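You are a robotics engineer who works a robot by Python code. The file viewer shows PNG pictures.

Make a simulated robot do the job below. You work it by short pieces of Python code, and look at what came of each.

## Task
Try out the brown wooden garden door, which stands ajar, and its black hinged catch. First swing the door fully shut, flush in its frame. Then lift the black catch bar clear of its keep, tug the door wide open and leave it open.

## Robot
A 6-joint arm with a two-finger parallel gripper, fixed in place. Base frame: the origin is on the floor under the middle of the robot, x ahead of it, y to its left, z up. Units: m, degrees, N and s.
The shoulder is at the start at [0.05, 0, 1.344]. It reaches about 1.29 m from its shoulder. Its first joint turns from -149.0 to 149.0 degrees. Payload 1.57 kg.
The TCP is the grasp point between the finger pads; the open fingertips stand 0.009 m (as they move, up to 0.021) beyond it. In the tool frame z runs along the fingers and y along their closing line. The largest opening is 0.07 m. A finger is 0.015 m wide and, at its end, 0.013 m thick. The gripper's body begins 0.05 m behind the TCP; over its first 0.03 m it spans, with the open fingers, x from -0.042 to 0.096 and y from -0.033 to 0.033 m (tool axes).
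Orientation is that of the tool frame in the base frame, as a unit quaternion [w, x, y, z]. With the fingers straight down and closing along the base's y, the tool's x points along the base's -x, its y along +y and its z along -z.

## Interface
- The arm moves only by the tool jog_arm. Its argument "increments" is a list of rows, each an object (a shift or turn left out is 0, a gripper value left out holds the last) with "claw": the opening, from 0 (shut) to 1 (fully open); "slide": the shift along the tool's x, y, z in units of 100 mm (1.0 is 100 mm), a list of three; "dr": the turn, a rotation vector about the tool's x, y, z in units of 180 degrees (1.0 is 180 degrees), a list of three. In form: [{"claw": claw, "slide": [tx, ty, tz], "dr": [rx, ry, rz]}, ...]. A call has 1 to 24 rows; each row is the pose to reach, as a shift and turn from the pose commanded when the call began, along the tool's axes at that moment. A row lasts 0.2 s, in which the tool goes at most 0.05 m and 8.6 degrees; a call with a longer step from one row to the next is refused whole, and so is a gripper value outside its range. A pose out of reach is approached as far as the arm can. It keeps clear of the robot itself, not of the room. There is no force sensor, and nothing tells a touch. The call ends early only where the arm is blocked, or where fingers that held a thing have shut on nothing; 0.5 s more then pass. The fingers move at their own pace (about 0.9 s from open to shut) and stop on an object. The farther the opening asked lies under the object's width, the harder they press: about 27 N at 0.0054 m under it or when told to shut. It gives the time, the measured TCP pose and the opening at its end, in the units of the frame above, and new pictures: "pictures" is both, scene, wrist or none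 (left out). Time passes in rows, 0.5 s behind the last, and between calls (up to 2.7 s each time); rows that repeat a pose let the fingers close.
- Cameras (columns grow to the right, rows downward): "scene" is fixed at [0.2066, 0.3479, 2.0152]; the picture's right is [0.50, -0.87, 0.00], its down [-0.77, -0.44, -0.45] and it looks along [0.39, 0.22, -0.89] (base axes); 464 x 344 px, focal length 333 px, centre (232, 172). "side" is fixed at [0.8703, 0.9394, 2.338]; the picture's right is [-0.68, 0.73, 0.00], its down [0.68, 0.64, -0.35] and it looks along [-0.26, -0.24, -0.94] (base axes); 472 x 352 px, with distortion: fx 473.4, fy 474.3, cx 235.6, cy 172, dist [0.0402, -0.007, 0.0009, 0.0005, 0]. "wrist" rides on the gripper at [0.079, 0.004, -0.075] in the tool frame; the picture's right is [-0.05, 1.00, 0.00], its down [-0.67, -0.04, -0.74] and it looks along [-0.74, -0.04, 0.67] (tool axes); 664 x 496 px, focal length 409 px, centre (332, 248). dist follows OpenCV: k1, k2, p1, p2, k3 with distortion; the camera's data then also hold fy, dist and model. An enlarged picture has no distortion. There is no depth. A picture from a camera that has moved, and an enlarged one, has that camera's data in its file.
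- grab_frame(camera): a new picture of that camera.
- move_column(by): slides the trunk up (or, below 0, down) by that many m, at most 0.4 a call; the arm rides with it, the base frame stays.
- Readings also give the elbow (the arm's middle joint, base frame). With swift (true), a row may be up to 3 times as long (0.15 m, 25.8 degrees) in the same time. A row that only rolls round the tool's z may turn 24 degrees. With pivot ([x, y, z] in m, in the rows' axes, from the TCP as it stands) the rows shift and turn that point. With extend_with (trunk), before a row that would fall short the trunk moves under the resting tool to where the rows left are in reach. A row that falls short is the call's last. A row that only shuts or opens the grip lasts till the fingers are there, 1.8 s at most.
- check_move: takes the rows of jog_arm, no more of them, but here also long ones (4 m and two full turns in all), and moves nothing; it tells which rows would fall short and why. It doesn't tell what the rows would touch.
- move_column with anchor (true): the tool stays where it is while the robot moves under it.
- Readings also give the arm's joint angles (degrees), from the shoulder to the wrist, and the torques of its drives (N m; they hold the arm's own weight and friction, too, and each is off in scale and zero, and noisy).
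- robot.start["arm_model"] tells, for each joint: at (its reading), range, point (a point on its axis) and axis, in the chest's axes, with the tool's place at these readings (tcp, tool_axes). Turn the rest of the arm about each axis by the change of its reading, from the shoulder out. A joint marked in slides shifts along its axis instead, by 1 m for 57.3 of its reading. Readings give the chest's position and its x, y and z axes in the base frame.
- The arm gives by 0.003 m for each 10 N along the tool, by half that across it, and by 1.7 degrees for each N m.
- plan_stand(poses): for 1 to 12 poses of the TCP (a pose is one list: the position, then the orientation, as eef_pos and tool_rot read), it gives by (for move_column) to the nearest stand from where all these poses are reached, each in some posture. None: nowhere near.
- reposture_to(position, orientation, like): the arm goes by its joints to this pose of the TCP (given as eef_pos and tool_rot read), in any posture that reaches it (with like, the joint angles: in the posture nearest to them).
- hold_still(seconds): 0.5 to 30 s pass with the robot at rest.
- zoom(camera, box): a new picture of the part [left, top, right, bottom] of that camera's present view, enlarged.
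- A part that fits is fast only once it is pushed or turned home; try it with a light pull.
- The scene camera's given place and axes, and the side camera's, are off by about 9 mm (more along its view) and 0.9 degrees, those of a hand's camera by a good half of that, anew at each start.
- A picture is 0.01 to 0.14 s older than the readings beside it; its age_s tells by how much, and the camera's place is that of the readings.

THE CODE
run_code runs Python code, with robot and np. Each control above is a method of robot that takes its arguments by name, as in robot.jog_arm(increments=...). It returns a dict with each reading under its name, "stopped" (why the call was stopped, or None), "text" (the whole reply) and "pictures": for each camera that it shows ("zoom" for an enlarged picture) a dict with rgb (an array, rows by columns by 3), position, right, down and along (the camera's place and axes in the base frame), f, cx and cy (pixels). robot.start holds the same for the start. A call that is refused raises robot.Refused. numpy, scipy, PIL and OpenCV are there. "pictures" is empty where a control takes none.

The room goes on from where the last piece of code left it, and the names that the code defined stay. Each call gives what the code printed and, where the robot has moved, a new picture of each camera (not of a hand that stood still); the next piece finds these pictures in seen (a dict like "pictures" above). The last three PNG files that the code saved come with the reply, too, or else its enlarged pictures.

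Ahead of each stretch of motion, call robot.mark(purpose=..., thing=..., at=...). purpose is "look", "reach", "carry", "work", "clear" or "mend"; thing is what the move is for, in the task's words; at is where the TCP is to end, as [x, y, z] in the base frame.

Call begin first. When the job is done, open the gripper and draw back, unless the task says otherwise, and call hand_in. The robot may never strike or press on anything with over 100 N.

Request:
begin()

```text
The code runs in /workdir/runs/start0.
time: 0.0
eef_pos: [0.929, 0.1136, 1.1567]
tool_rot: [0.001, 0.0, 1.0, 0.0]
width: 0.0695
joint angles: [-7.4, 0.0, 10.5, 12.7, 0.0, -90.0, 7.4]
joint torques: [0.04, -0.05, -0.06, 0.18, 0.01, -0.03, -0.01]
elbow: [0.8276, 0.1015, 1.3444]
trunk travel left (down, up): [-0.839, 0.131]
chest position: [0.0003, -0.001, 1.3435]
chest axes: [[1.0, 0.0, -0.0002], [0.0, 1.0, 0.0], [0.0002, 0.0, 1.0]]
at 0 s; pictures: scene, wrist, side
```

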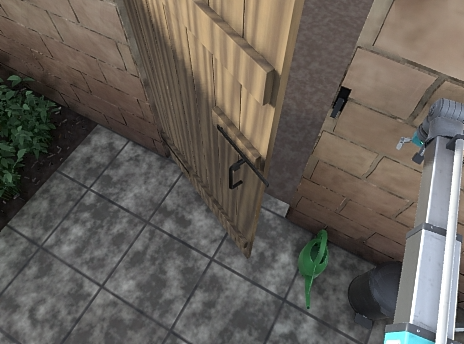

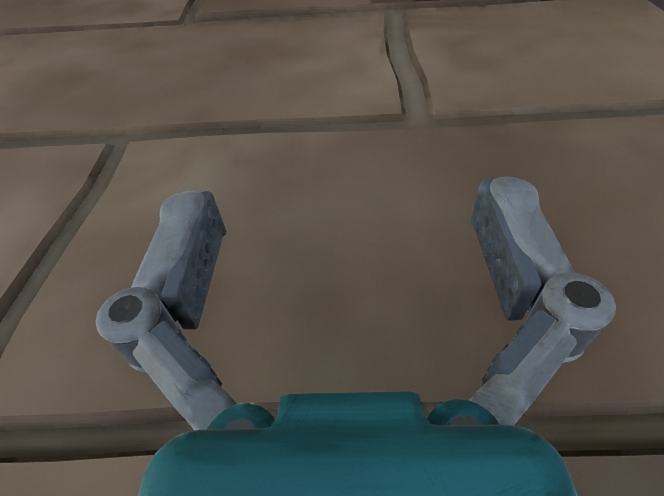

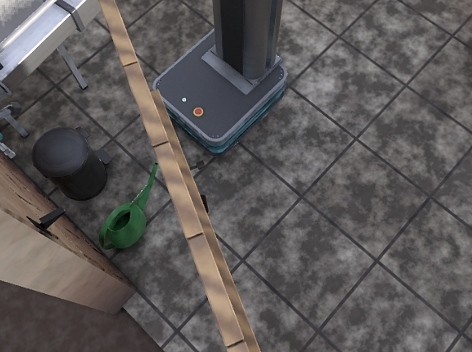

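```python
import json
for k,v in robot.start.items():
    if k not in('pictures',): print(k, v)
for c,p in robot.start['pictures'].items():
    print(c,{k:(v if k!='rgb' else v.shape) for k,v in p.items()})
z1=robot.zoom(camera='scene',box=[195,100,295,200])
z2=robot.zoom(camera='scene',box=[300,65,380,135])
z3=robot.zoom(camera='side',box=[0,170,100,260])
```

```text
stopped None
text time: 0.0
eef_pos: [0.929, 0.1136, 1.1567]
tool_rot: [0.001, 0.0, 1.0, 0.0]
width: 0.0695
joint angles: [-7.4, 0.0, 10.5, 12.7, 0.0, -90.0, 7.4]
joint torques: [0.04, -0.05, -0.06, 0.18, 0.01, -0.03, -0.01]
elbow: [0.8276, 0.1015, 1.3444]
trunk travel left (down, up): [-0.839, 0.131]
chest position: [0.0003, -0.001, 1.3435]
chest axes: [[1.0, 0.0, -0.0002], [0.0, 1.0, 0.0], [0.0002, 0.0, 1.0]]
time 0.0
eef_pos [0.929, 0.1136, 1.1567]
tool_rot [0.001, 0.0, 1.0, 0.0]
width 0.0695
joint angles [-7.4, 0.0, 10.5, 12.7, 0.0, -90.0, 7.4]
joint torques [0.04, -0.05, -0.06, 0.18, 0.01, -0.03, -0.01]
elbow [0.8276, 0.1015, 1.3444]
trunk travel left (down, up) [-0.839, 0.131]
chest position [0.0003, -0.001, 1.3435]
chest axes [[1.0, 0.0, -0.0002], [0.0, 1.0, 0.0], [0.0002, 0.0, 1.0]]
arm_model {'at': [-7.36, 0.0, 10.55, 12.66, 0.0, -90.0, 7.36], 'range': [[-147.0, 147.0], [0.0, 0.0], [0.0, 18.0], [0.0, 18.0], [-164.0, 164.0], [-115.0, 115.0], [-172.0, 172.0]], 'point': [[0.0498, 0.0, -0.1098], [0.0498, 0.0, 0.0002], [0.5893, 0.0697, 0.0003], [0.8283, 0.1005, 0.0003], [0.8283, 0.1005, 0.0003], [0.9274, 0.1134, 0.0003], [0.9274, 0.1134, -0.0647]], 'axis': [[0.0002, 0.0, -1.0], [0.0, 0.0, 0.0], [0.9918, 0.1281, 0.0002], [0.9918, 0.1281, 0.0002], [0.9918, 0.1281, 0.0002], [0.1281, -0.9918, 0.0001], [0.0002, 0.0, -1.0]], 'slides': [False, False, True, True, False, False, False], 'tcp': [0.9275, 0.1134, -0.1858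], 'tool_axes': [[-1.0, 0.0, -0.0002], [0.0, 1.0, 0.0], [0.0002, 0.0, -1.0]]}
scene {'position': array([0.2066, 0.3479, 2.0152]), 'right': array([ 0.4978, -0.8673,  0.    ]), 'down': array([-0.7741, -0.4443, -0.4509]), 'along': array([ 0.3911,  0.2245, -0.8926]), 'f': 332.6, 'cx': 232.0, 'cy': 172.0, 'age_s': 0.048, 'rgb': (344, 464, 3)}
wrist {'position': array([0.8476, 0.1169, 1.2313]), 'right': array([ 5.380e-02,  9.986e-01, -3.000e-04]), 'down': array([ 0.6664, -0.0356,  0.7447]), 'along': array([ 0.7436, -0.0402, -0.6674]), 'f': 409.2, 'cx': 332.0, 'cy': 248.0, 'age_s': 0.054, 'rgb': (496, 664, 3)}
side {'position': array([0.8703, 0.9394, 2.338 ]), 'right': array([-0.6831,  0.7303,  0.    ]), 'down': array([ 0.684 ,  0.6398, -0.3505]), 'along': array([-0.2559, -0.2394, -0.9366]), 'f': 473.4, 'cx': 235.6, 'cy': 172.0, 'fy': 474.3, 'dist': array([ 0.0402, -0.007 ,  0.0009,  0.0005,  0.    ]), 'model': 'radial', 'age_s': 0.038, 'rgb': (352, 472, 3)}
at 0 s; pictures: 002_zoom.png, 003_zoom.png, 004_zoom.png
```

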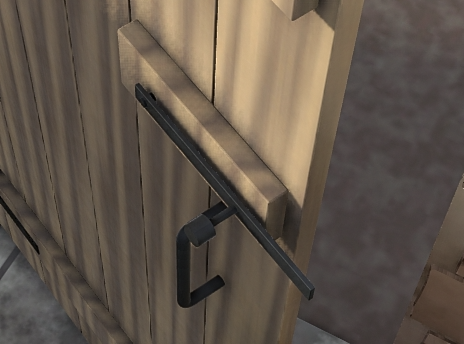

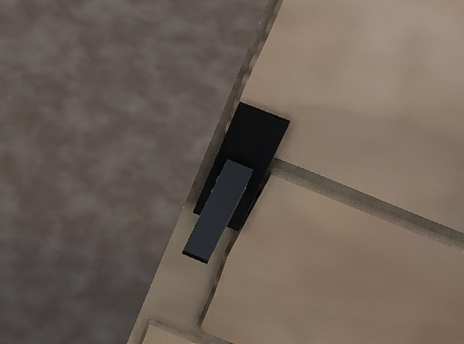

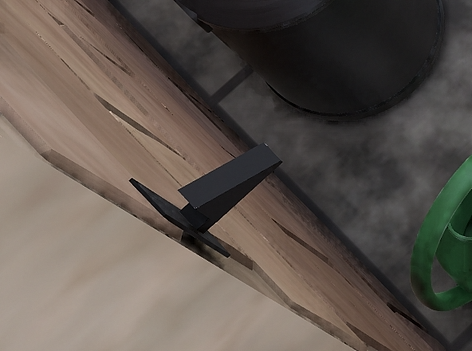

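```python
from PIL import Image
def save(p,name,s=2):
    im=Image.fromarray(p['rgb']); im=im.resize((im.width*s,im.height*s),Image.LANCZOS); im.save(name)
Z={}
def zm(cam,box,name,s=2):
    r=robot.zoom(camera=cam,box=box); p=r['pictures']['zoom']; Z[name]=p; save(p,name+'.png',s)
    print(name,{k:(v if k!='rgb' else v.shape) for k,v in p.items()})
    return p
S0=robot.start['pictures']
save(S0['scene'],'scene0.png',3)
save(S0['side'],'side0.png',3)
zm('scene',[205,115,285,195],'latch',2)
```

```text
latch {'position': array([0.2066, 0.3479, 2.0152]), 'right': array([ 0.4978, -0.8673,  0.    ]), 'down': array([-0.7741, -0.4443, -0.4509]), 'along': array([ 0.3911,  0.2245, -0.8926]), 'f': 1430.0, 'cx': 176.1, 'cy': 245.1, 'age_s': 0.048, 'rgb': (344, 464, 3)}
at 0 s; pictures: scene0.png, side0.png, latch.png
```

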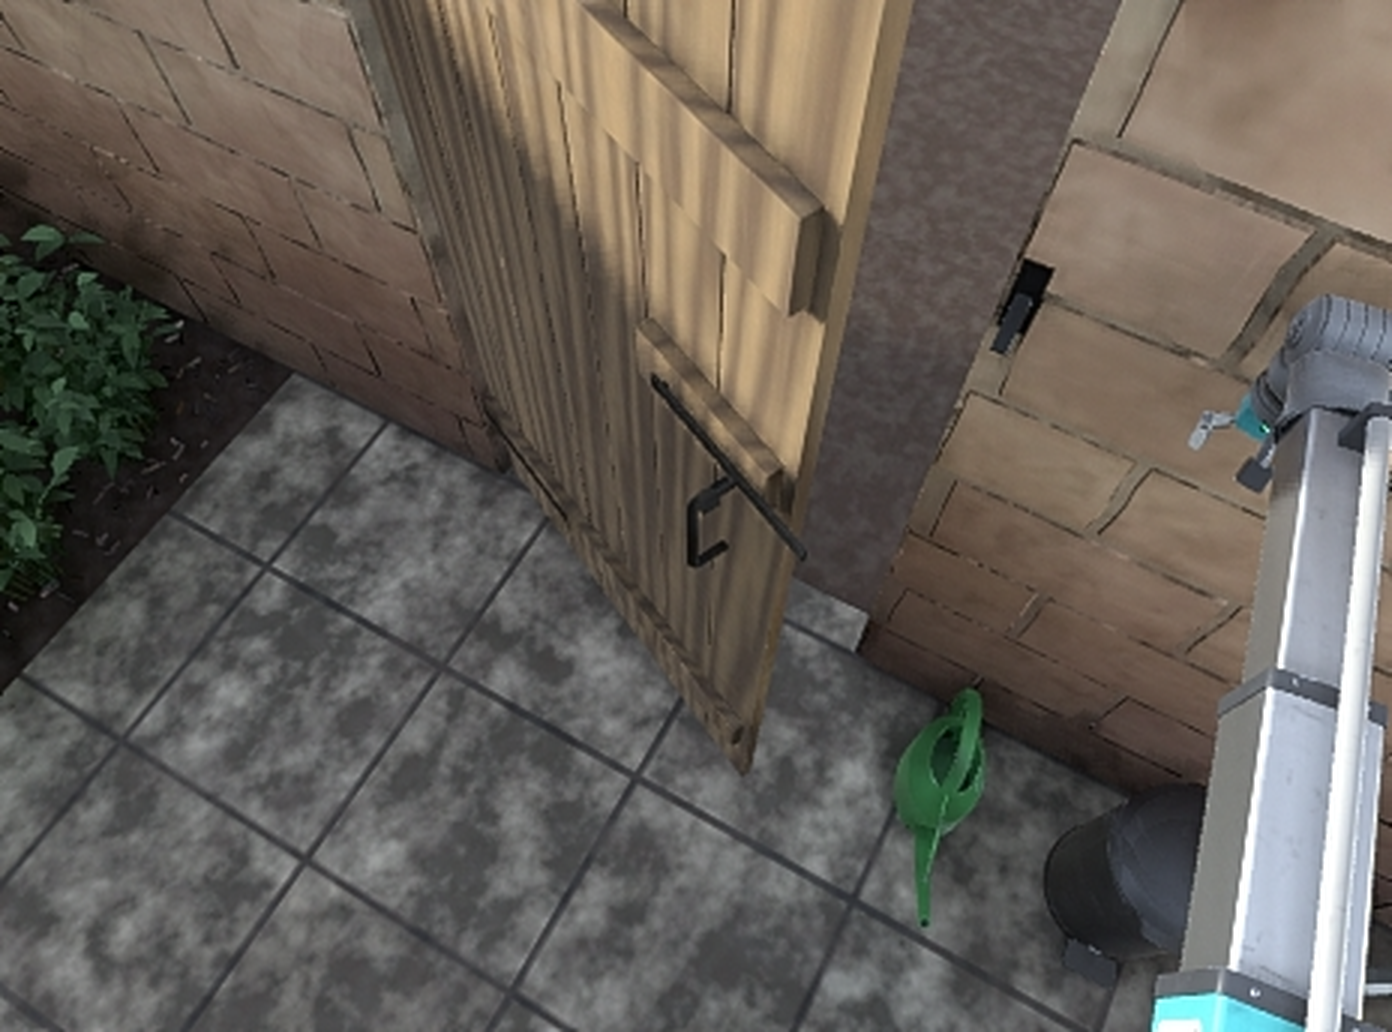

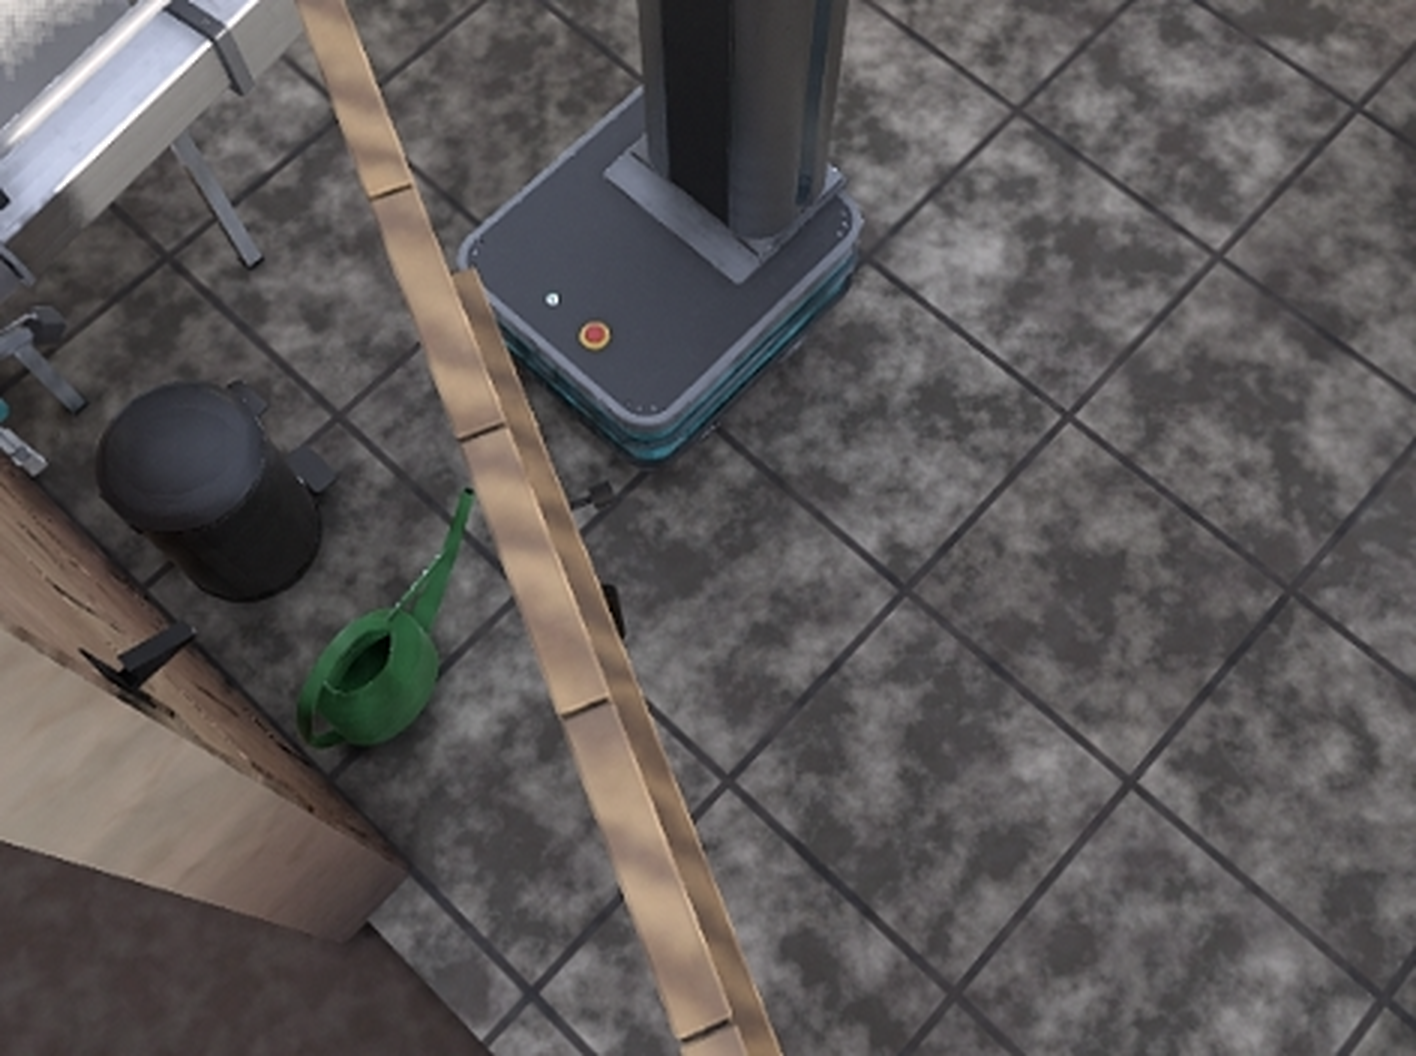

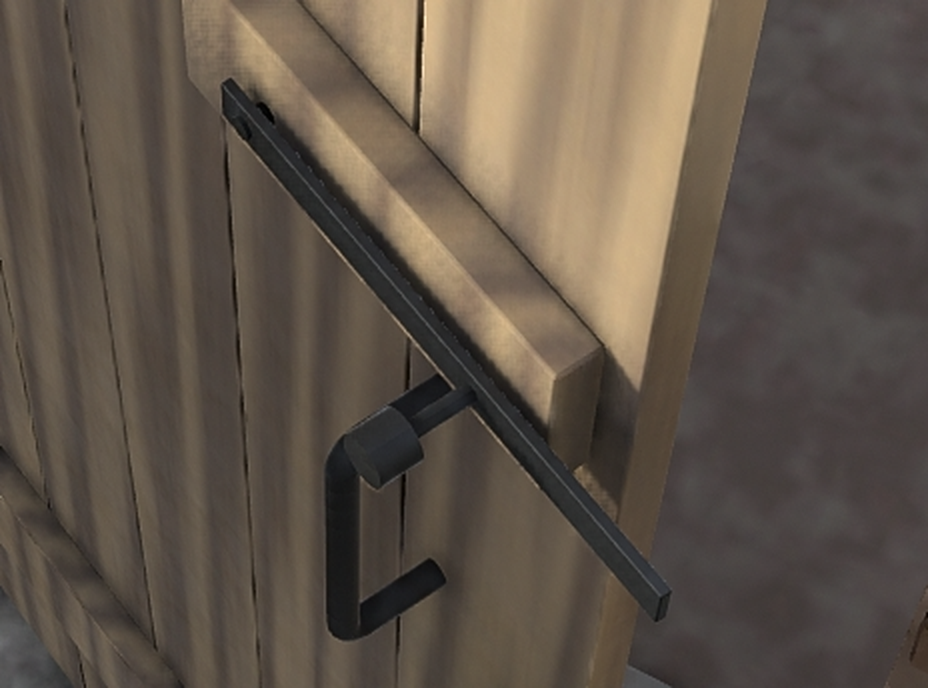

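```python
import cv2
def ray(p,u,v):
    fx=p['f']; fy=p.get('fy',fx)
    x=(u-p['cx'])/fx; y=(v-p['cy'])/fy
    if 'dist' in p and p['dist'] is not None:
        K=np.array([[fx,0,p['cx']],[0,fy,p['cy']],[0,0,1]])
        x,y=cv2.undistortPoints(np.array([[[u,v]]],float),K,np.array(p['dist'])).ravel()
    d=np.array(p['right'])*x+np.array(p['down'])*y+np.array(p['along'])
    return np.array(p['position']),d/np.linalg.norm(d)
def onplane(p,u,v,n,c):
    o,d=ray(p,u,v); n=np.array(n,float); t=(c-o@n)/(d@n); return o+t*d
def onz(p,u,v,z=0): return onplane(p,u,v,[0,0,1],z)
def tri(*rs):
    A=np.zeros((3,3));b=np.zeros(3)
    for o,d in rs:
        M=np.eye(3)-np.outer(d,d);A+=M;b+=M@o
    x=np.linalg.solve(A,b)
    return x,[round(float(np.linalg.norm(np.cross(x-o,d))),4) for o,d in rs]
def proj(p,X):
    q=np.array(X)-p['position']; z=q@p['along']
    return np.array([p['cx']+p['f']*(q@p['right'])/z,p['cy']+p.get('fy',p['f'])*(q@p['down'])/z])
np.set_printoptions(precision=4,suppress=True)
zm('side',[165,145,245,225],'sknob',2)
zm('side',[10,190,90,250],'skeep',2)
zm('scene',[135,105,215,185],'hinge',2)
```

```text
sknob {'position': array([0.8703, 0.9394, 2.338 ]), 'right': array([-0.6831,  0.7303,  0.    ]), 'down': array([ 0.684 ,  0.6398, -0.3505]), 'along': array([-0.2559, -0.2394, -0.9366]), 'f': 2080.5, 'cx': 370.3, 'cy': 118.4, 'age_s': 0.038, 'rgb': (351, 472, 3)}
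skeep {'position': array([0.8703, 0.9394, 2.338 ]), 'right': array([-0.6831,  0.7303,  0.    ]), 'down': array([ 0.684 ,  0.6398, -0.3505]), 'along': array([-0.2559, -0.2394, -0.9366]), 'f': 2781.6, 'cx': 1319.2, 'cy': -104.5, 'age_s': 0.038, 'rgb': (351, 472, 3)}
hinge {'position': array([0.2066, 0.3479, 2.0152]), 'right': array([ 0.4978, -0.8673,  0.    ]), 'down': array([-0.7741, -0.4443, -0.4509]), 'along': array([ 0.3911,  0.2245, -0.8926]), 'f': 1430.0, 'cx': 477.1, 'cy': 288.1, 'age_s': 0.048, 'rgb': (344, 464, 3)}
at 0 s; pictures: sknob.png, skeep.png, hinge.png
```

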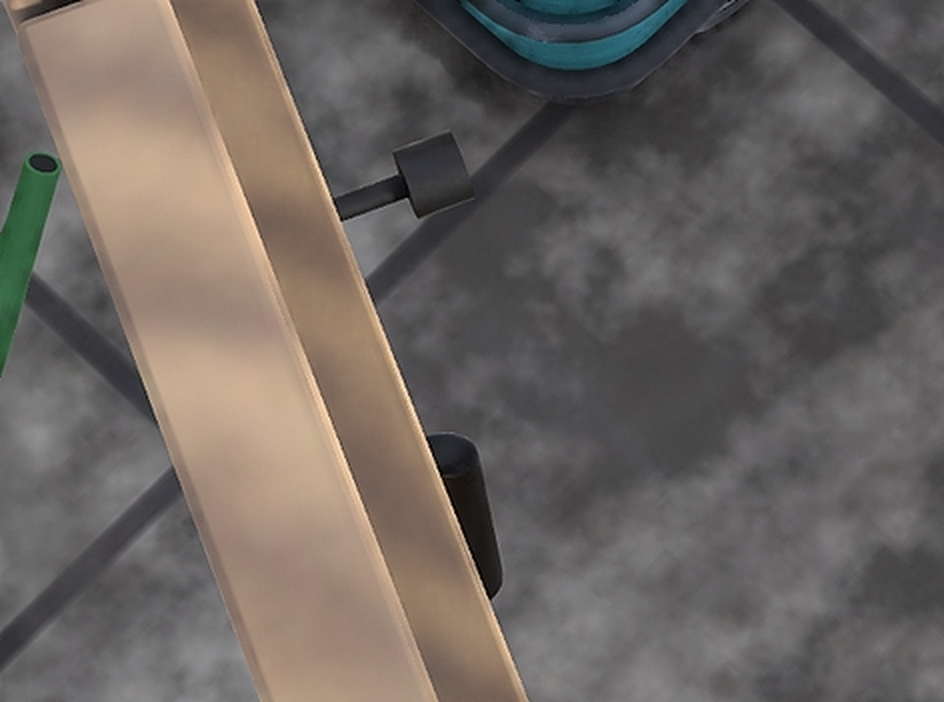

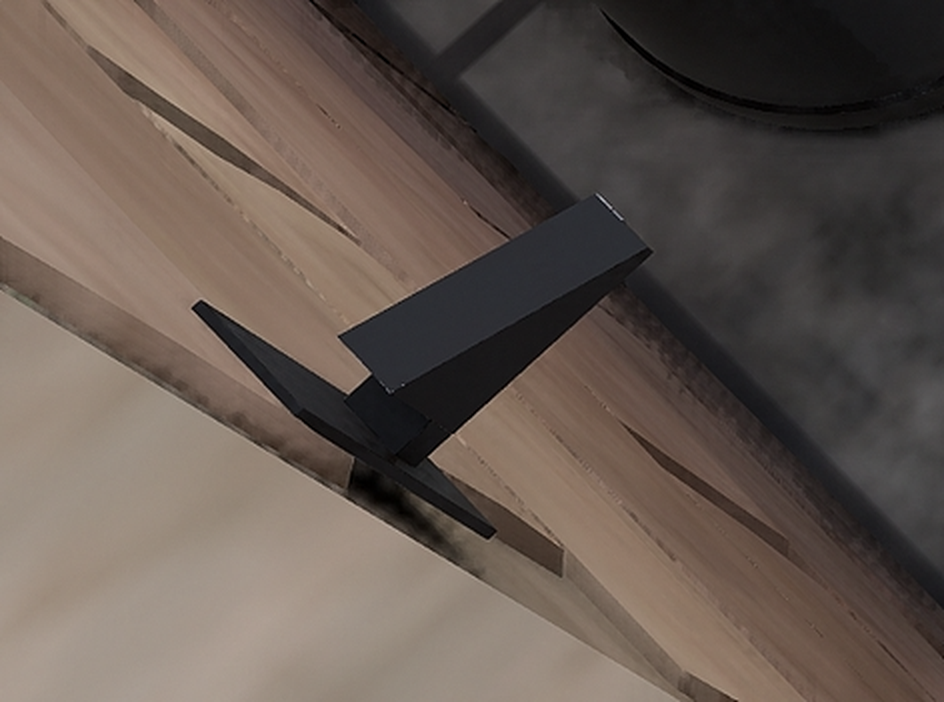

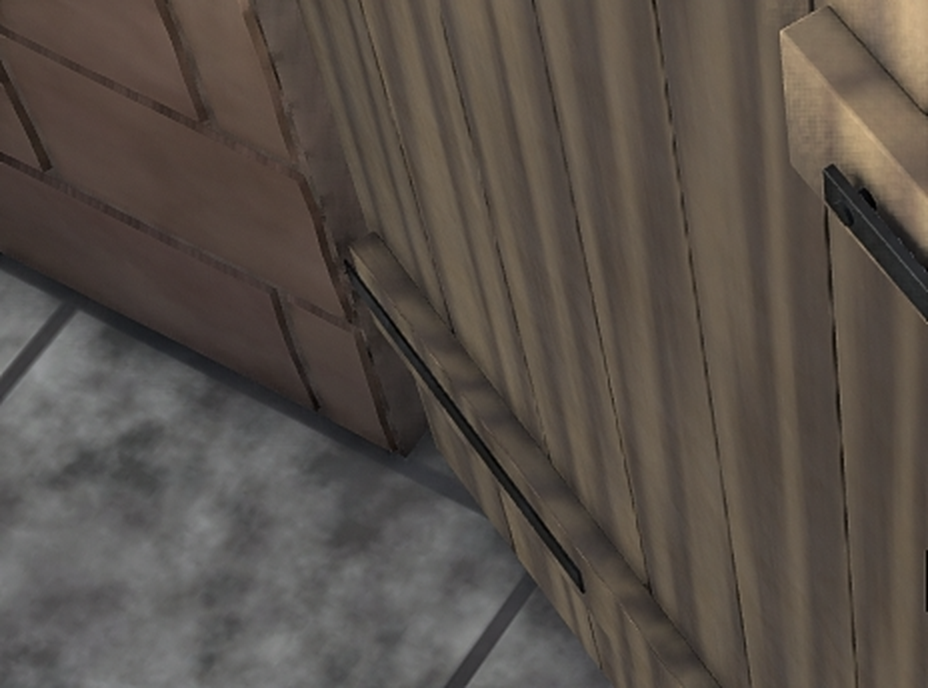

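```python
zm('scene',[315,75,365,125],'keep',2)
def R2(n,u,v): return ray(Z[n],u/2,v/2)
knob,e=tri(R2('latch',383,445),R2('sknob',434,174));print('knob',knob,e)
print('handle top',tri(R2('latch',342,462),R2('sknob',456,455)))
print('handle bottom',tri(R2('latch',345,622),R2('sknob',483,580)))
sc=S0['scene'];sd=S0['side']
for n,(u,v) in dict(hingewall=(503,470),wall_left=(300,372),jamb=(858,652),wall_right=(1120,795),jambback=(868,615),doorcorner=(748,775)).items():
    print(n,onz(sc,u/3,v/3))
print('hinge corner',onz(Z['hinge'],200,228))
for n,(u,v) in dict(jamb=(408,872),jback=(368,918),wall=(160,612)).items():
    print(n,onz(sd,u/3,v/3))
# tile crossings
for (u,v) in [(635,777),(442,668),(852,902),(267,568),(305,862),(510,995)]: print('sc',onz(sc,u/3,v/3))
for (u,v) in [(728,778),(905,590),(1068,413),(1130,782),(530,993),(340,412),(170,262)]: print('sd',onz(sd,u/3,v/3))
```

```text
keep {'position': array([0.2066, 0.3479, 2.0152]), 'right': array([ 0.4978, -0.8673,  0.    ]), 'down': array([-0.7741, -0.4443, -0.4509]), 'along': array([ 0.3911,  0.2245, -0.8926]), 'f': 2288.0, 'cx': -511.0, 'cy': 667.4, 'age_s': 0.048, 'rgb': (344, 464, 3)}
knob [0.5984 0.5597 1.1679] [0.0011, 0.0011]
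handle top (array([0.6366, 0.5973, 1.0558]), [0.0017, 0.0017])
handle bottom (array([0.6367, 0.597 , 0.908 ]), [0.0012, 0.0012])
hingewall [0.9706 1.302  0.    ]
wall_left [0.95  1.889 0.   ]
jamb [0.9805 0.3968 0.    ]
wall_right [ 0.9706 -0.1828  0.    ]
jambback [1.0668 0.4144 0.    ]
doorcorner [0.6379 0.4756 0.    ]
hinge corner [0.9613 1.2965 0.    ]
jamb [1.0017 0.4071 0.    ]
jback [1.0923 0.413  0.    ]
wall [ 0.9957 -0.2203  0.    ]
sc [0.522  0.6696 0.    ]
sc [0.5136 1.1395 0.    ]
sc [0.5267 0.1912 0.    ]
sc [0.5074 1.6111 0.    ]
sc [0.0675 1.1361 0.    ]
sc [0.0734 0.662  0.    ]
sd [0.5425 0.6803 0.    ]
sd [0.0975 0.6838 0.    ]
sd [-0.3574  0.6817  0.    ]
sd [0.0973 1.1632 0.    ]
sd [0.9961 0.6806 0.    ]
sd [ 0.5372 -0.2777  0.    ]
sd [ 0.5476 -0.7384  0.    ]
at 0 s; pictures: keep.png
```

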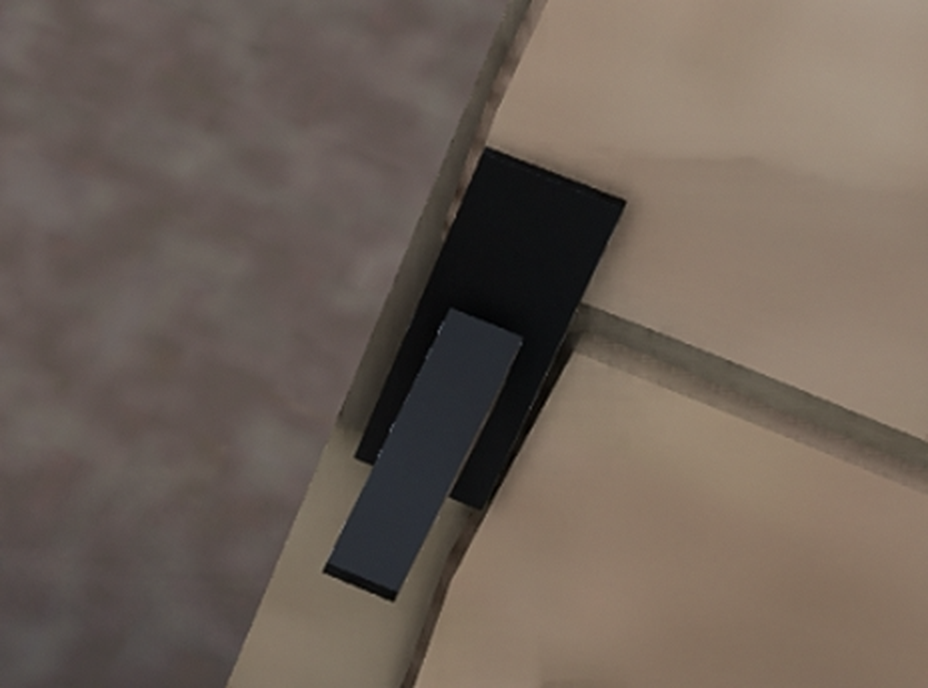

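```python
pts={'ramp top L':((450,308),(390,392)),'ramp top R':((522,338),(339,335)),'ramp tip L':((327,564),(648,249)),'ramp tip R':((398,593),(597,194)),'plate top L':((486,149),(297,415)),'plate top R':((627,201),(194,306)),'plate bot L':((355,458),(495,533))}
for k,(a,b) in pts.items(): print(k,tri(R2('keep',*a),R2('skeep',*b)))
# door direction from side image: top edge
a=onz(sd,345/3,0,1.8);b=onz(sd,740/3,1055/3,1.8);d=b-a;print(a,b,np.degrees(np.arctan2(d[0],d[1])))
a=onz(Z['sknob'],256/2,0,1.5);b=onz(Z['sknob'],527/2,700/2,1.5);d=b-a;print(a,b,np.degrees(np.arctan2(d[0],d[1])))
L=Z['latch']
a=onz(L,298/2,0,1.21);b=onz(L,603/2,347/2,1.21);d=a-b;print(a,b,np.degrees(np.arctan2(d[0],d[1])))
for n,(u,v) in dict(pivot=(241,127),knobbase=(468,398),tip=(659,610),knobfront=(364,458)).items(): print(n,onz(L,u/2,v/2,knob[2]))
for n,(u,v) in dict(k1=(394,150),k2=(452,132),k3=(475,198),k4=(417,218),s1=(337,198),s2=(343,220)).items(): print(n,onz(Z['sknob'],u/2,v/2,knob[2]))
```

```text
ramp top L (array([0.979 , 0.3912, 1.1778]), [0.0062, 0.0062])
ramp top R (array([0.9785, 0.3735, 1.1784]), [0.0061, 0.0061])
ramp tip L (array([0.9229, 0.3906, 1.1449]), [0.0051, 0.0051])
ramp tip R (array([0.9225, 0.3731, 1.1461]), [0.0051, 0.0051])
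plate top L (array([0.9916, 0.3989, 1.2152]), [0.0062, 0.0062])
plate top R (array([0.9915, 0.3658, 1.2169]), [0.0062, 0.0062])
plate bot L (array([0.9907, 0.3985, 1.1039]), [0.0059, 0.0059])
[0.6515 0.5046 1.8   ] [0.8631 0.9486 1.8   ] 25.475578756127636
[0.6735 0.6095 1.5   ] [0.746  0.7627 1.5   ] 25.324423063590753
[0.7146 0.6611 1.21  ] [0.6448 0.5059 1.21  ] 24.197087067114662
pivot [0.6834 0.6671 1.1679]
knobbase [0.6275 0.5445 1.1679]
tip [0.5897 0.4528 1.1679]
knobfront [0.5903 0.5636 1.1679]
k1 [0.6018 0.5446 1.1679]
k2 [0.5856 0.5533 1.1679]
k3 [0.5961 0.5733 1.1679]
k4 [0.6127 0.5651 1.1679]
s1 [0.6246 0.543  1.1679]
s2 [0.6283 0.5493 1.1679]
at 0 s; pictures: none, as the robot has not moved
```

```python
from scipy.spatial.transform import Rotation as Rot, Slerp
th0=np.radians(24.9)
def rn(th): return np.array([-np.sin(th),-np.cos(th),0]),np.array([-np.cos(th),np.sin(th),0])
r0,n0=rn(th0)
def rel(p): q=p-knob; return np.array([q@r0,q@n0,p[2]])
foot=onz(L,436/2,571/2,0.908);print('foot',foot,rel(foot))
cf=foot@n0
for n,(u,v) in dict(blocktopback=(603,347),blocktopback2=(298,0),edge1=(712,0),edge2=(640,385),edge3=(590,680)).items(): print(n,rel(onplane(L,u/2,v/2,n0,cf)))
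zt=onplane(L,603/2,347/2,n0,cf)[2]
p=onz(L,553/2,378/2,zt);print('block top front',rel(p)); cb=p@n0
print('block left top/bottom',rel(onplane(Z['hinge'],781/2,33/2,n0,cb)),rel(onplane(Z['hinge'],791/2,160/2,n0,cb)))
for n,(u,v) in dict(ledgetop=(800,220),ledgebot=(788,316)).items(): print(n,rel(onplane(sc,u/3,v/3,n0,cb)))
for n,(u,v) in dict(lowledge_hinge_end=(350,245),strap=(347,262)).items(): p=onplane(Z['hinge'],u/2,v/2,n0,cb);print(n,p,rel(p))
cbar=onz(L,468/2,398/2,knob[2])@n0
for n,(u,v) in dict(pivot=(241,127),tiptop=(661,598),tipbot=(657,621),endtop=(222,85),endbot=(224,116)).items(): print(n,rel(onplane(L,u/2,v/2,n0,cbar)))
for dz in (0.03,0.06,0.1,0.2):
    print(dz,robot.check_move(increments=[{'slide':[2,0,dz*10]}])['text'])
```

```text
foot [0.676 0.576 0.908] [-0.0475 -0.0635  0.908 ]
blocktopback [ 0.0306 -0.0635  1.2131]
blocktopback2 [-0.1421 -0.0635  1.208 ]
edge1 [ 0.0498 -0.0635  1.4195]
edge2 [ 0.0496 -0.0635  1.2159]
edge3 [ 0.0521 -0.0635  0.9804]
block top front [ 0.0304 -0.0435  1.2131]
block left top/bottom [-0.1865 -0.0435  1.2054] [-0.1873 -0.0435  1.1278]
ledgetop [ 0.0311 -0.0435  1.5435]
ledgebot [ 0.0316 -0.0435  1.449 ]
lowledge_hinge_end [0.996  1.313  0.2489] [-0.8506 -0.0435  0.2489]
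strap [1.0065 1.3356 0.1949] [-0.8756 -0.0435  0.1949]
pivot [-0.1347 -0.0328  1.1652]
tiptop [ 0.1039 -0.0328  1.1884]
tipbot [ 0.1045 -0.0328  1.1716]
endtop [-0.1458 -0.0328  1.178 ]
endbot [-0.146  -0.0328  1.1586]
0.03 would fall short: row 1 (row 1: the arm can't take that pose from this posture; short by 0.191 m and 0.0 degrees; no clear posture reaches the last pose from here; with extend_with the robot looks for a place from which the rows are in reach)
0.06 would fall short: row 1 (row 1: the arm can't take that pose from this posture; short by 0.204 m and 0.0 degrees; no clear posture reaches the last pose from here; with extend_with the robot looks for a place from which the rows are in reach)
0.1 would fall short: row 1 (row 1: the arm can't take that pose from this posture; short by 0.221 m and 0.0 degrees; the last pose is in reach with the trunk moved by -0.1 m; with extend_with the robot looks for a place from which the rows are in reach)
0.2 would fall short: row 1 (row 1: the arm can't take that pose from this posture; short by 0.281 m and 0.0 degrees; the last pose is in reach with the trunk moved by -0.2 m; with extend_with the robot looks for a place from which the rows are in reach)
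at 0 s; pictures: scene, wrist, side
```

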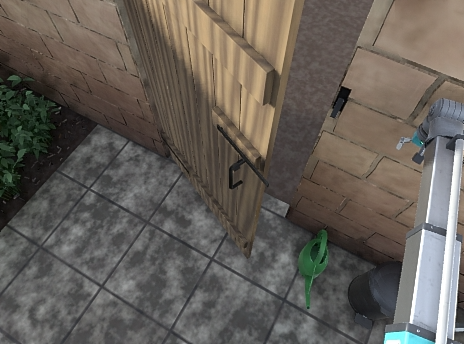

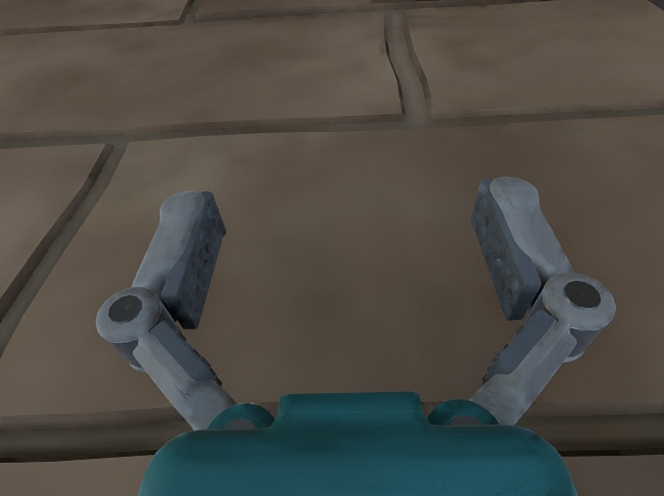

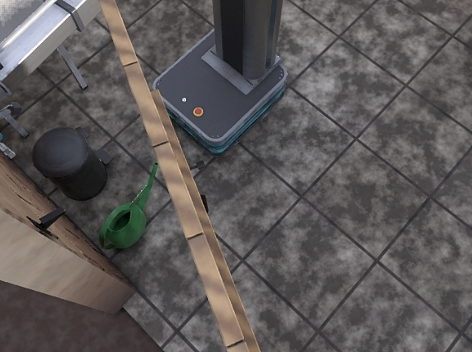

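```python
for s in ([2,0,0],[2,1,0],[0,0,0.02],[0,0,0.05],[0,0,0.1],[0,0,-0.1],[0,0,0.3],[0,0,-0.3],[0.4,0,0.1]):
    r=robot.check_move(increments=[{'slide':s}]);print(s,r['text'])
print(r)
print(robot.plan_stand(poses=[[0.8,0.1,1.13,0,0,1,0]]))
print(robot.plan_stand(poses=[[0.8,0.1,1.13,0,0,1,0],[0.8,0.1,1.15,0,0,1,0]]))
print([m for m in dir(robot) if not m.startswith('_')])
```

```text
[2, 0, 0] every row is in reach
[2, 1, 0] every row is in reach
[0, 0, 0.02] every row is in reach
[0, 0, 0.05] would fall short: row 1 (row 1: the arm can't take that pose from this posture; short by 0.005 m and 0.0 degrees; no clear posture reaches the last pose from here; with extend_with the robot looks for a place from which the rows are in reach)
[0, 0, 0.1] would fall short: row 1 (row 1: the arm can't take that pose from this posture; short by 0.01 m and 0.0 degrees; no clear posture reaches the last pose from here; with extend_with the robot looks for a place from which the rows are in reach)
[0, 0, -0.1] would fall short: row 1 (row 1: the arm can't take that pose from this posture; short by 0.01 m and 0.0 degrees; no clear posture reaches the last pose from here; with extend_with the robot looks for a place from which the rows are in reach)
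[0, 0, 0.3] would fall short: row 1 (row 1: the arm can't take that pose from this posture; short by 0.029 m and 0.0 degrees; no clear posture reaches the last pose from here; with extend_with the robot looks for a place from which the rows are in reach)
[0, 0, -0.3] would fall short: row 1 (row 1: the arm can't take that pose from this posture; short by 0.031 m and 0.0 degrees; no clear posture reaches the last pose from here; with extend_with the robot looks for a place from which the rows are in reach)
[0.4, 0, 0.1] would fall short: row 1 (row 1: the arm can't take that pose from this posture; short by 0.031 m and 0.0 degrees; no clear posture reaches the last pose from here; with extend_with the robot looks for a place from which the rows are in reach)
{'stopped': None, 'text': "would fall short: row 1 (row 1: the arm can't take that pose from this posture; short by 0.031 m and 0.0 degrees; no clear posture reaches the last pose from here; with extend_with the robot looks for a place from which the rows are in reach)", 'would fall short': "row 1 (row 1: the arm can't take that pose from this posture; short by 0.031 m and 0.0 degrees; no clear posture reaches the last pose from here; with extend_with the robot looks for a place from which the rows are in reach)", 'pictures': {}}
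{'stopped': None, 'text': 'by: None', 'by': None, 'pictures': {}}
{'stopped': None, 'text': 'by: None', 'by': None, 'pictures': {}}
['Refused', 'start']
at 0 s; pictures: scene, wrist, side
```

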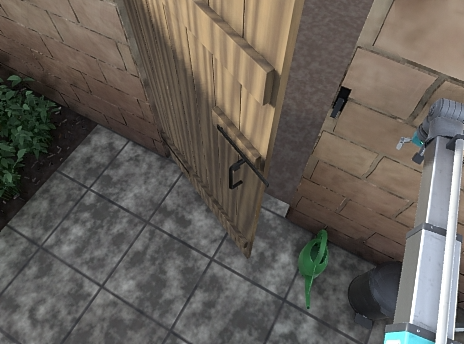

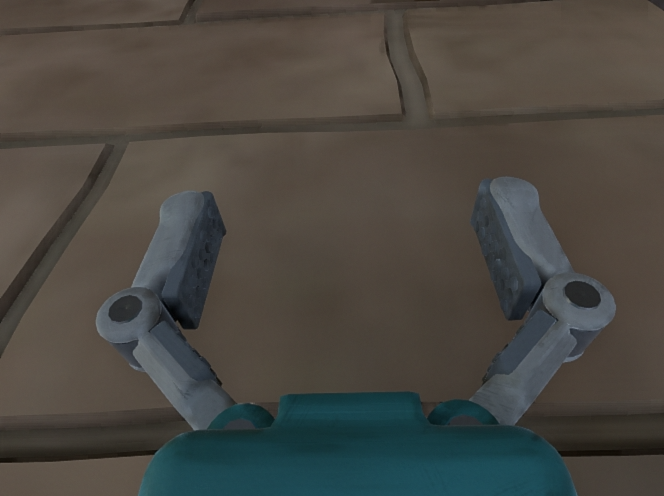

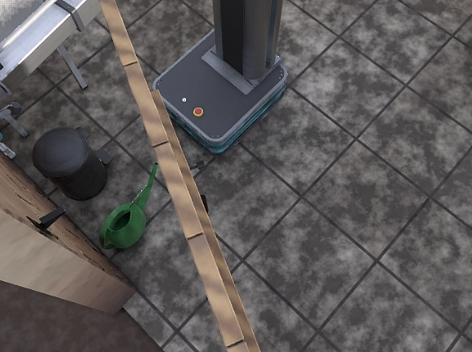

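```python
LT=0.1861
def q2R(q): return Rot.from_quat([q[1],q[2],q[3],q[0]]).as_matrix()
def toolR(th,al,be):
    r,n=rn(np.radians(th)); al,be=np.radians([al,be])
    d=-np.cos(be)*np.array([0,0,1.])-np.sin(be)*r
    z=np.cos(al)*d-np.sin(al)*n; x=np.cos(al)*n+np.sin(al)*d
    return np.column_stack([x,np.cross(z,x),z])
cmdP=np.array(robot.start['eef_pos']); cmdR=q2R(robot.start['tool_rot'])
ZW=cmdP[2]-LT*cmdR[2,2]
def rows_of(poses):
    out=[]
    for P,R,c in poses:
        row={'slide':(cmdR.T@(P-cmdP)*10).tolist(),'dr':(Rot.from_matrix(cmdR.T@R).as_rotvec()/np.pi).tolist()}
        if c is not None: row['claw']=float(c)
        out.append(row)
    return out
def steps(poses):
    P0,R0=cmdP,cmdR;o=[]
    for P,R,c in poses:
        o.append((round(float(np.linalg.norm(P-P0)),3),round(float(np.degrees(Rot.from_matrix(R0.T@R).magnitude())),1)));P0,R0=P,R
    return o
def show(r):
    print({k:r[k] for k in ('stopped','time','eef_pos','tool_rot','width','joint angles','joint torques','chest position') if k in r})
    P=np.array(r['eef_pos']);R=q2R(r['tool_rot'])
    print('err mm',(P-cmdP)*1000,'deg',np.degrees(Rot.from_matrix(R@cmdR.T).as_rotvec()))
LOG=[]
def go(poses,pictures='none'):
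    global cmdP,cmdR
    kw={} if pictures=='none' else {'pictures':pictures}
    r=robot.jog_arm(increments=rows_of(poses),**kw)
    cmdP,cmdR=poses[-1][0].copy(),poses[-1][1].copy()
    LOG.append((r,cmdP.copy(),cmdR.copy()));show(r)
    if r['stopped']: print(r['text'])
    return r
def boxpts(lo,hi,s=0.008):
    g=[np.linspace(a,b,max(2,int((b-a)/s)+1)) for a,b in zip(lo,hi)]
    return np.stack(np.meshgrid(*g),-1).reshape(-1,3)
def grip_pts(P,R,w):
    parts={}
    f=np.vstack([boxpts([-.0075,w/2,-.015],[.0075,w/2+.013,.021-0.012*(w/.07)**2],.004),boxpts([-.009,w/2+.003,-.03],[.009,w/2+.024,-.008],.004),boxpts([-.009,.01,-.05],[.009,max(.033,w/2+.012),-.03],.004)])
    parts['fingers']=np.vstack([f,f*[1,-1,1]])@R.T+P
    parts['body']=np.vstack([boxpts([-.042,-.033,-.08],[.096,.033,-.05]),boxpts([-.045,-.04,-.12],[.105,.04,-.08]),boxpts([-.045,-.045,-.186],[.045,.045,-.12])])@R.T+P
    W=P-LT*R[:,2]; a=W-[0.05,0,W[2]]; l=np.linalg.norm(a); a/=l; A=np.column_stack([a,np.cross([0,0,1],a),[0,0,1]])
    parts['arm']=boxpts([-0.4,-.05,-.05],[.045,.05,.05],.015)@A.T+W
    return parts
H=np.array([0.992,1.293,0]); 
def setH(h,k,th):
    global H,KR,KN,KZ
    H=np.array([h[0],h[1],0.]); r,n=rn(np.radians(th)); KR=(k-H)@r; KN=(k-H)@n; KZ=k[2]
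setH(H,knob,24.9);print(KR,KN)
def dpt(th,dr,dn,z):
    r,n=rn(np.radians(th)); return H+(KR+dr)*r+(KN+dn)*n+[0,0,z]
DB={'slab':([-.85,-.092,-1.1],[.052,-.0635,.7]),'block':([-.187,-.0635,-.042],[.031,-.0435,.045]),'ledge':([-.85,-.0635,.28],[.031,-.0435,.376]),'bar':([-.146,-.039,-.01],[.105,-.033,.02]),'knob':([-.0115,-.0095,-.0115],[.0115,.0095,.0115]),'handle':([-.058,-.0635,-.27],[-.04,-.01,-.104])}
def bd(p,lo,hi): return np.linalg.norm(np.maximum(np.maximum(np.array(lo)-p,p-np.array(hi)),0),axis=1).min()
def clear(P,R,w,th,skip=()):
    r,n=rn(np.radians(th)); k=dpt(th,0,0,KZ); res=[]
    for nm,p in grip_pts(P,R,w).items():
        q=(p-k)@np.column_stack([r,n,[0,0,1]])
        for b,(lo,hi) in DB.items():
            if (nm,b) not in skip: res.append((round(bd(q,lo,hi),3),nm,b))
        res.append((round(bd(p,[.992,-2,0],[1.1,.405,2]),3),nm,'wall'))
        res.append((round(min(bd(p,[.922+.056*t,.372,1.14],[.992,.392,1.146+.033*t]) for t in np.linspace(0,1,8)),3),nm,'keep'))
    return [(float(a),b,c) for a,b,c in sorted(res)[:3]]
def ease(N,a=0.25):
    t=np.linspace(0,1,1001); v=np.minimum(1,np.minimum(t,1-t)/a); v=np.sin(v*np.pi/2); s=np.cumsum(v); s=(s-s[0])/(s[-1]-s[0])
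    return np.interp(np.arange(1,N+1)/N,t,s)
def bez(cp,s):
    from math import comb
    cp=np.array(cp,float);n=len(cp)-1;t=np.linspace(0,1,501)
    c=sum(comb(n,i)*(t**i*(1-t)**(n-i))[:,None]*cp[i] for i in range(n+1))
    l=np.r_[0,np.cumsum(np.linalg.norm(np.diff(c,axis=0),axis=1))]
    return np.column_stack([np.interp(s*l[-1],l,c[:,i]) for i in range(c.shape[1])])
def lev(xy,R): return np.array([xy[0],xy[1],ZW+LT*R[2,2]])
Rp=toolR(24.9,60,40); Pp=dpt(24.9,-0.02,-0.0635+0.02+0.085,0)
s=ease(18); xy=bez([cmdP[:2],[0.72,0.17],[0.42,0.40],Pp[:2]],s)
sl=Slerp([0,1],Rot.from_matrix([cmdR,Rp]))
path1=[]
for si,p in zip(s,xy):
    u=np.sin(min(1,si/0.95)*np.pi/2)
    R=sl(u).as_matrix(); path1.append((lev(p,R),R,max(0,1-si*1.6)))
print(steps(path1))
for P,R,c in path1: W=P-LT*R[:,2]; print(P,round(np.hypot(W[0]-.05,W[1]),3),clear(P,R,c*.07,24.9))
print(robot.check_move(increments=rows_of(path1))['text'])
```

```text
0.8308348801597536 0.048271861547616604
[(0.008, 1.6), (0.024, 4.6), (0.036, 6.9), (0.045, 8.4), (0.048, 8.6), (0.049, 8.3), (0.049, 7.8), (0.049, 7.2), (0.049, 6.5), (0.049, 5.8), (0.049, 5.0), (0.048, 4.1), (0.048, 3.1), (0.047, 2.1), (0.044, 1.1), (0.036, 0.2), (0.023, 0.0), (0.008, 0.0)]
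[0.921  0.1158 1.1568] 0.874 [(0.024, 'arm', 'wall'), (0.027, 'body', 'wall'), (0.061, 'fingers', 'wall')]
[0.8984 0.1229 1.1575] 0.84 [(0.054, 'body', 'wall'), (0.059, 'arm', 'wall'), (0.082, 'fingers', 'wall')]
[0.8645 0.1354 1.1603] 0.79 [(0.092, 'body', 'wall'), (0.11, 'arm', 'wall'), (0.113, 'fingers', 'wall')]
[0.8239 0.1531 1.1661] 0.73 [(0.138, 'body', 'wall'), (0.15, 'fingers', 'wall'), (0.171, 'arm', 'wall')]
[0.782  0.1747 1.175 ] 0.672 [(0.187, 'body', 'wall'), (0.188, 'fingers', 'wall'), (0.204, 'fingers', 'keep')]
[0.7413 0.1989 1.186 ] 0.62 [(0.185, 'body', 'bar'), (0.208, 'body', 'slab'), (0.217, 'fingers', 'keep')]
[0.7022 0.2255 1.1983] 0.576 [(0.149, 'body', 'bar'), (0.186, 'body', 'slab'), (0.204, 'arm', 'bar')]
[0.665  0.2547 1.2113] 0.542 [(0.12, 'body', 'bar'), (0.165, 'body', 'slab'), (0.179, 'arm', 'bar')]
[0.63   0.2866 1.2242] 0.518 [(0.093, 'body', 'bar'), (0.146, 'body', 'slab'), (0.146, 'fingers', 'bar')]
[0.598  0.3214 1.2363] 0.508 [(0.081, 'body', 'bar'), (0.117, 'fingers', 'bar'), (0.136, 'body', 'slab')]
[0.57   0.3595 1.2471] 0.51 [(0.09, 'fingers', 'bar'), (0.092, 'body', 'bar'), (0.12, 'fingers', 'slab')]
[0.5475 0.4011 1.2563] 0.526 [(0.073, 'fingers', 'bar'), (0.097, 'fingers', 'slab'), (0.113, 'body', 'bar')]
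[0.533  0.446  1.2634] 0.554 [(0.067, 'fingers', 'bar'), (0.084, 'fingers', 'slab'), (0.099, 'fingers', 'block')]
[0.5293 0.4929 1.2684] 0.592 [(0.08, 'fingers', 'bar'), (0.08, 'fingers', 'slab'), (0.09, 'fingers', 'block')]
[0.5375 0.5362 1.271 ] 0.634 [(0.081, 'fingers', 'knob'), (0.084, 'fingers', 'block'), (0.087, 'fingers', 'slab')]
[0.5519 0.5691 1.2715] 0.67 [(0.074, 'fingers', 'knob'), (0.083, 'fingers', 'block'), (0.088, 'fingers', 'slab')]
[0.5644 0.5889 1.2715] 0.693 [(0.073, 'fingers', 'knob'), (0.08, 'fingers', 'block'), (0.085, 'fingers', 'slab')]
[0.5692 0.5953 1.2715] 0.701 [(0.074, 'fingers', 'knob'), (0.079, 'fingers', 'block'), (0.083, 'fingers', 'slab')]
would fall short: row 5, 6, 7, 8, 9, 10, 11, 12 (row 5: the arm can't take that pose from this posture; short by 0.036 m and 6.0 degrees; another posture of the arm reaches the last pose; with extend_with the robot looks for a place from which the rows are in reach)
at 0 s; pictures: scene, wrist, side
```

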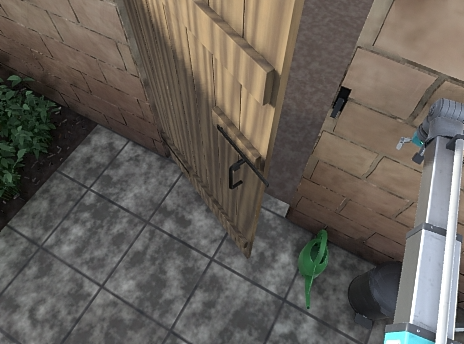

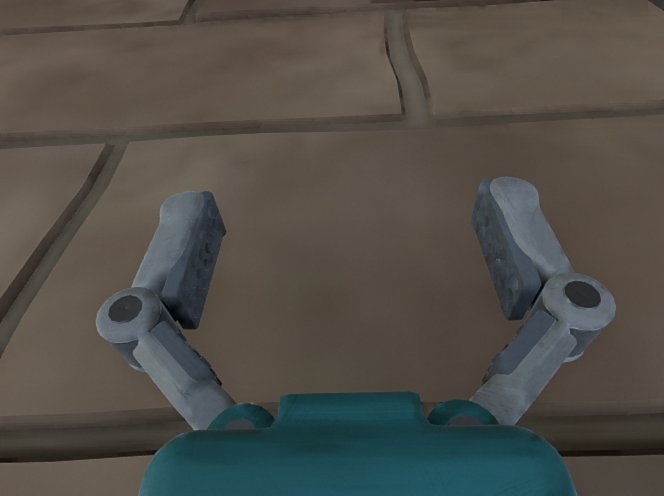

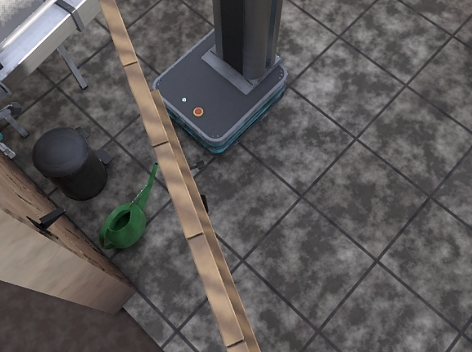

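```python
a=np.array([0.9918,-0.1281,0])
for d in (0.15,0.2,0.25,0.3,0.35,0.4,0.45):
    print(d,robot.check_move(increments=[{'slide':(a*d*10).tolist()}])['text'][:200])
def ik(P,R):
    W=P-LT*R[:,2]; h=np.arctan2(W[1],W[0]-.05); l=np.hypot(W[0]-.05,W[1])
    M=Rot.from_euler('z',-h).as_matrix()@R
    # at q5=0,q6=-90,q7=0 the tool is diag(-1,1,-1) in the arm's axes
    T0=Rot.from_rotvec([0,-np.pi/2,0]).as_matrix()@np.diag([-1,1,-1.])
    e=Rot.from_matrix(M@T0.T).as_euler('XYX',degrees=True)
    return np.array([-np.degrees(h),l,e[0],-e[1],e[2]])
print(ik(cmdP,cmdR))
for P,R,c in path1: print(ik(P,R))
```

```text
0.15 every row is in reach
0.2 every row is in reach
0.25 every row is in reach
0.3 every row is in reach
0.35 every row is in reach
0.4 every row is in reach
0.45 would fall short: row 1 (row 1: joint 2, 3 at its end (1 is at the shoulder); short by 0.051 m and 0.0 degrees; no clear posture reaches the last pose from here; with extend_with the robot looks for a
[ -7.367    0.8859  -0.0147 -89.8864   7.3671]
[ -7.5194   0.8739   0.2652 -88.549    8.3598]
[ -8.0451   0.8401   0.9072 -84.7208  11.2461]
[ -9.1287   0.7896   1.3936 -78.8397  15.895 ]
[-10.9681   0.7305   1.0046 -71.6988  22.1704]
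[-13.6344   0.6721  -0.9357 -64.3922  29.921 ]
[-17.127    0.6199  -4.9228 -57.7561  39.2687]
[-21.4928   0.5758 -11.3893 -52.362   50.6287]
[-26.7016   0.5415 -20.3516 -48.9065  63.9946]
[-32.5958   0.5185 -30.9033 -47.981   78.4217]
[-38.8666   0.5079 -41.3175 -49.643   92.1406]
[-45.0774   0.5103 -50.077  -53.2296 103.6021]
[-50.73     0.5259 -56.6154 -57.6607 112.2297]
[-55.3409   0.5538 -61.0798 -61.8629 118.1843]
[-58.5187   0.5921 -63.8253 -65.0065 121.855 ]
[-60.0753   0.6341 -65.1286 -66.6214 123.5801]
[-60.4362   0.6699 -65.4112 -66.9991 123.9577]
[-60.3428   0.6933 -65.3947 -66.9142 123.9154]
[-60.2659   0.7013 -65.381  -66.8443 123.8806]
at 0 s; pictures: scene, wrist, side
```

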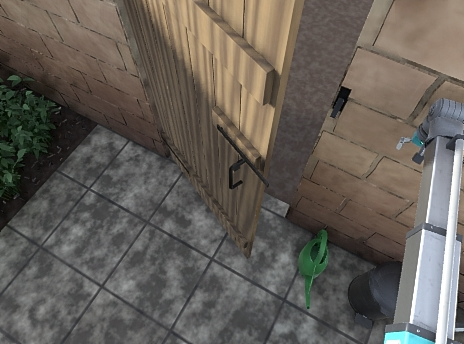

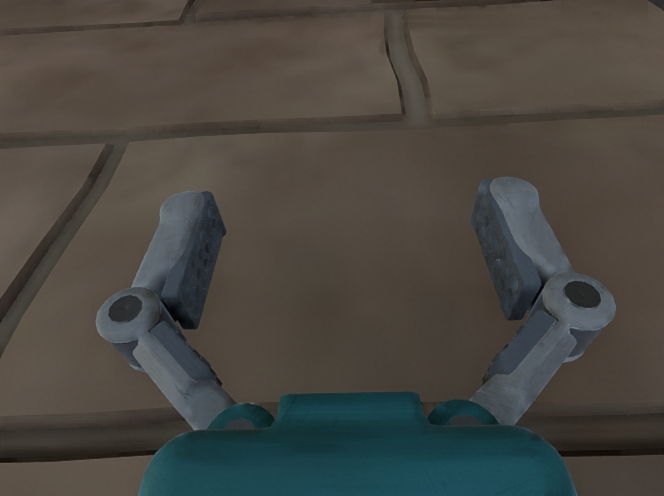

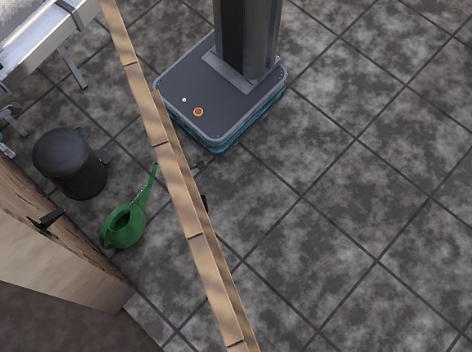

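```python
import re
def firstshort(rows):
    t=robot.check_move(increments=rows)['text']
    m=re.search(r'row (\d+)',t)
    return int(m.group(1)) if 'short' in t else 0
def pitchrows(lt,e,axis=1,sg=-1,N=18,st=5):
    rows=[]
    for i in range(1,N+1):
        rv=np.zeros(3);rv[axis]=sg*np.radians(st*i); R=Rot.from_rotvec(rv).as_matrix()
        w=np.array([e,0,-lt]); rows.append({'slide':((w-R@w)*10).tolist(),'dr':(rv/np.pi).tolist()})
    return rows
for e in (-0.012,-0.008,-0.004,0,0.004,0.008,0.012):
    print(e,[firstshort(pitchrows(lt,e,N=16)) for lt in (0.178,0.182,0.186,0.190,0.194)])
```

```text
-0.012 [3, 3, 3, 3, 3]
-0.008 [4, 4, 4, 5, 5]
-0.004 [5, 5, 6, 0, 16]
0 [9, 0, 0, 14, 12]
0.004 [0, 0, 12, 8, 7]
0.008 [8, 7, 4, 4, 4]
0.012 [3, 3, 2, 2, 2]
at 0 s; pictures: scene, wrist, side
```

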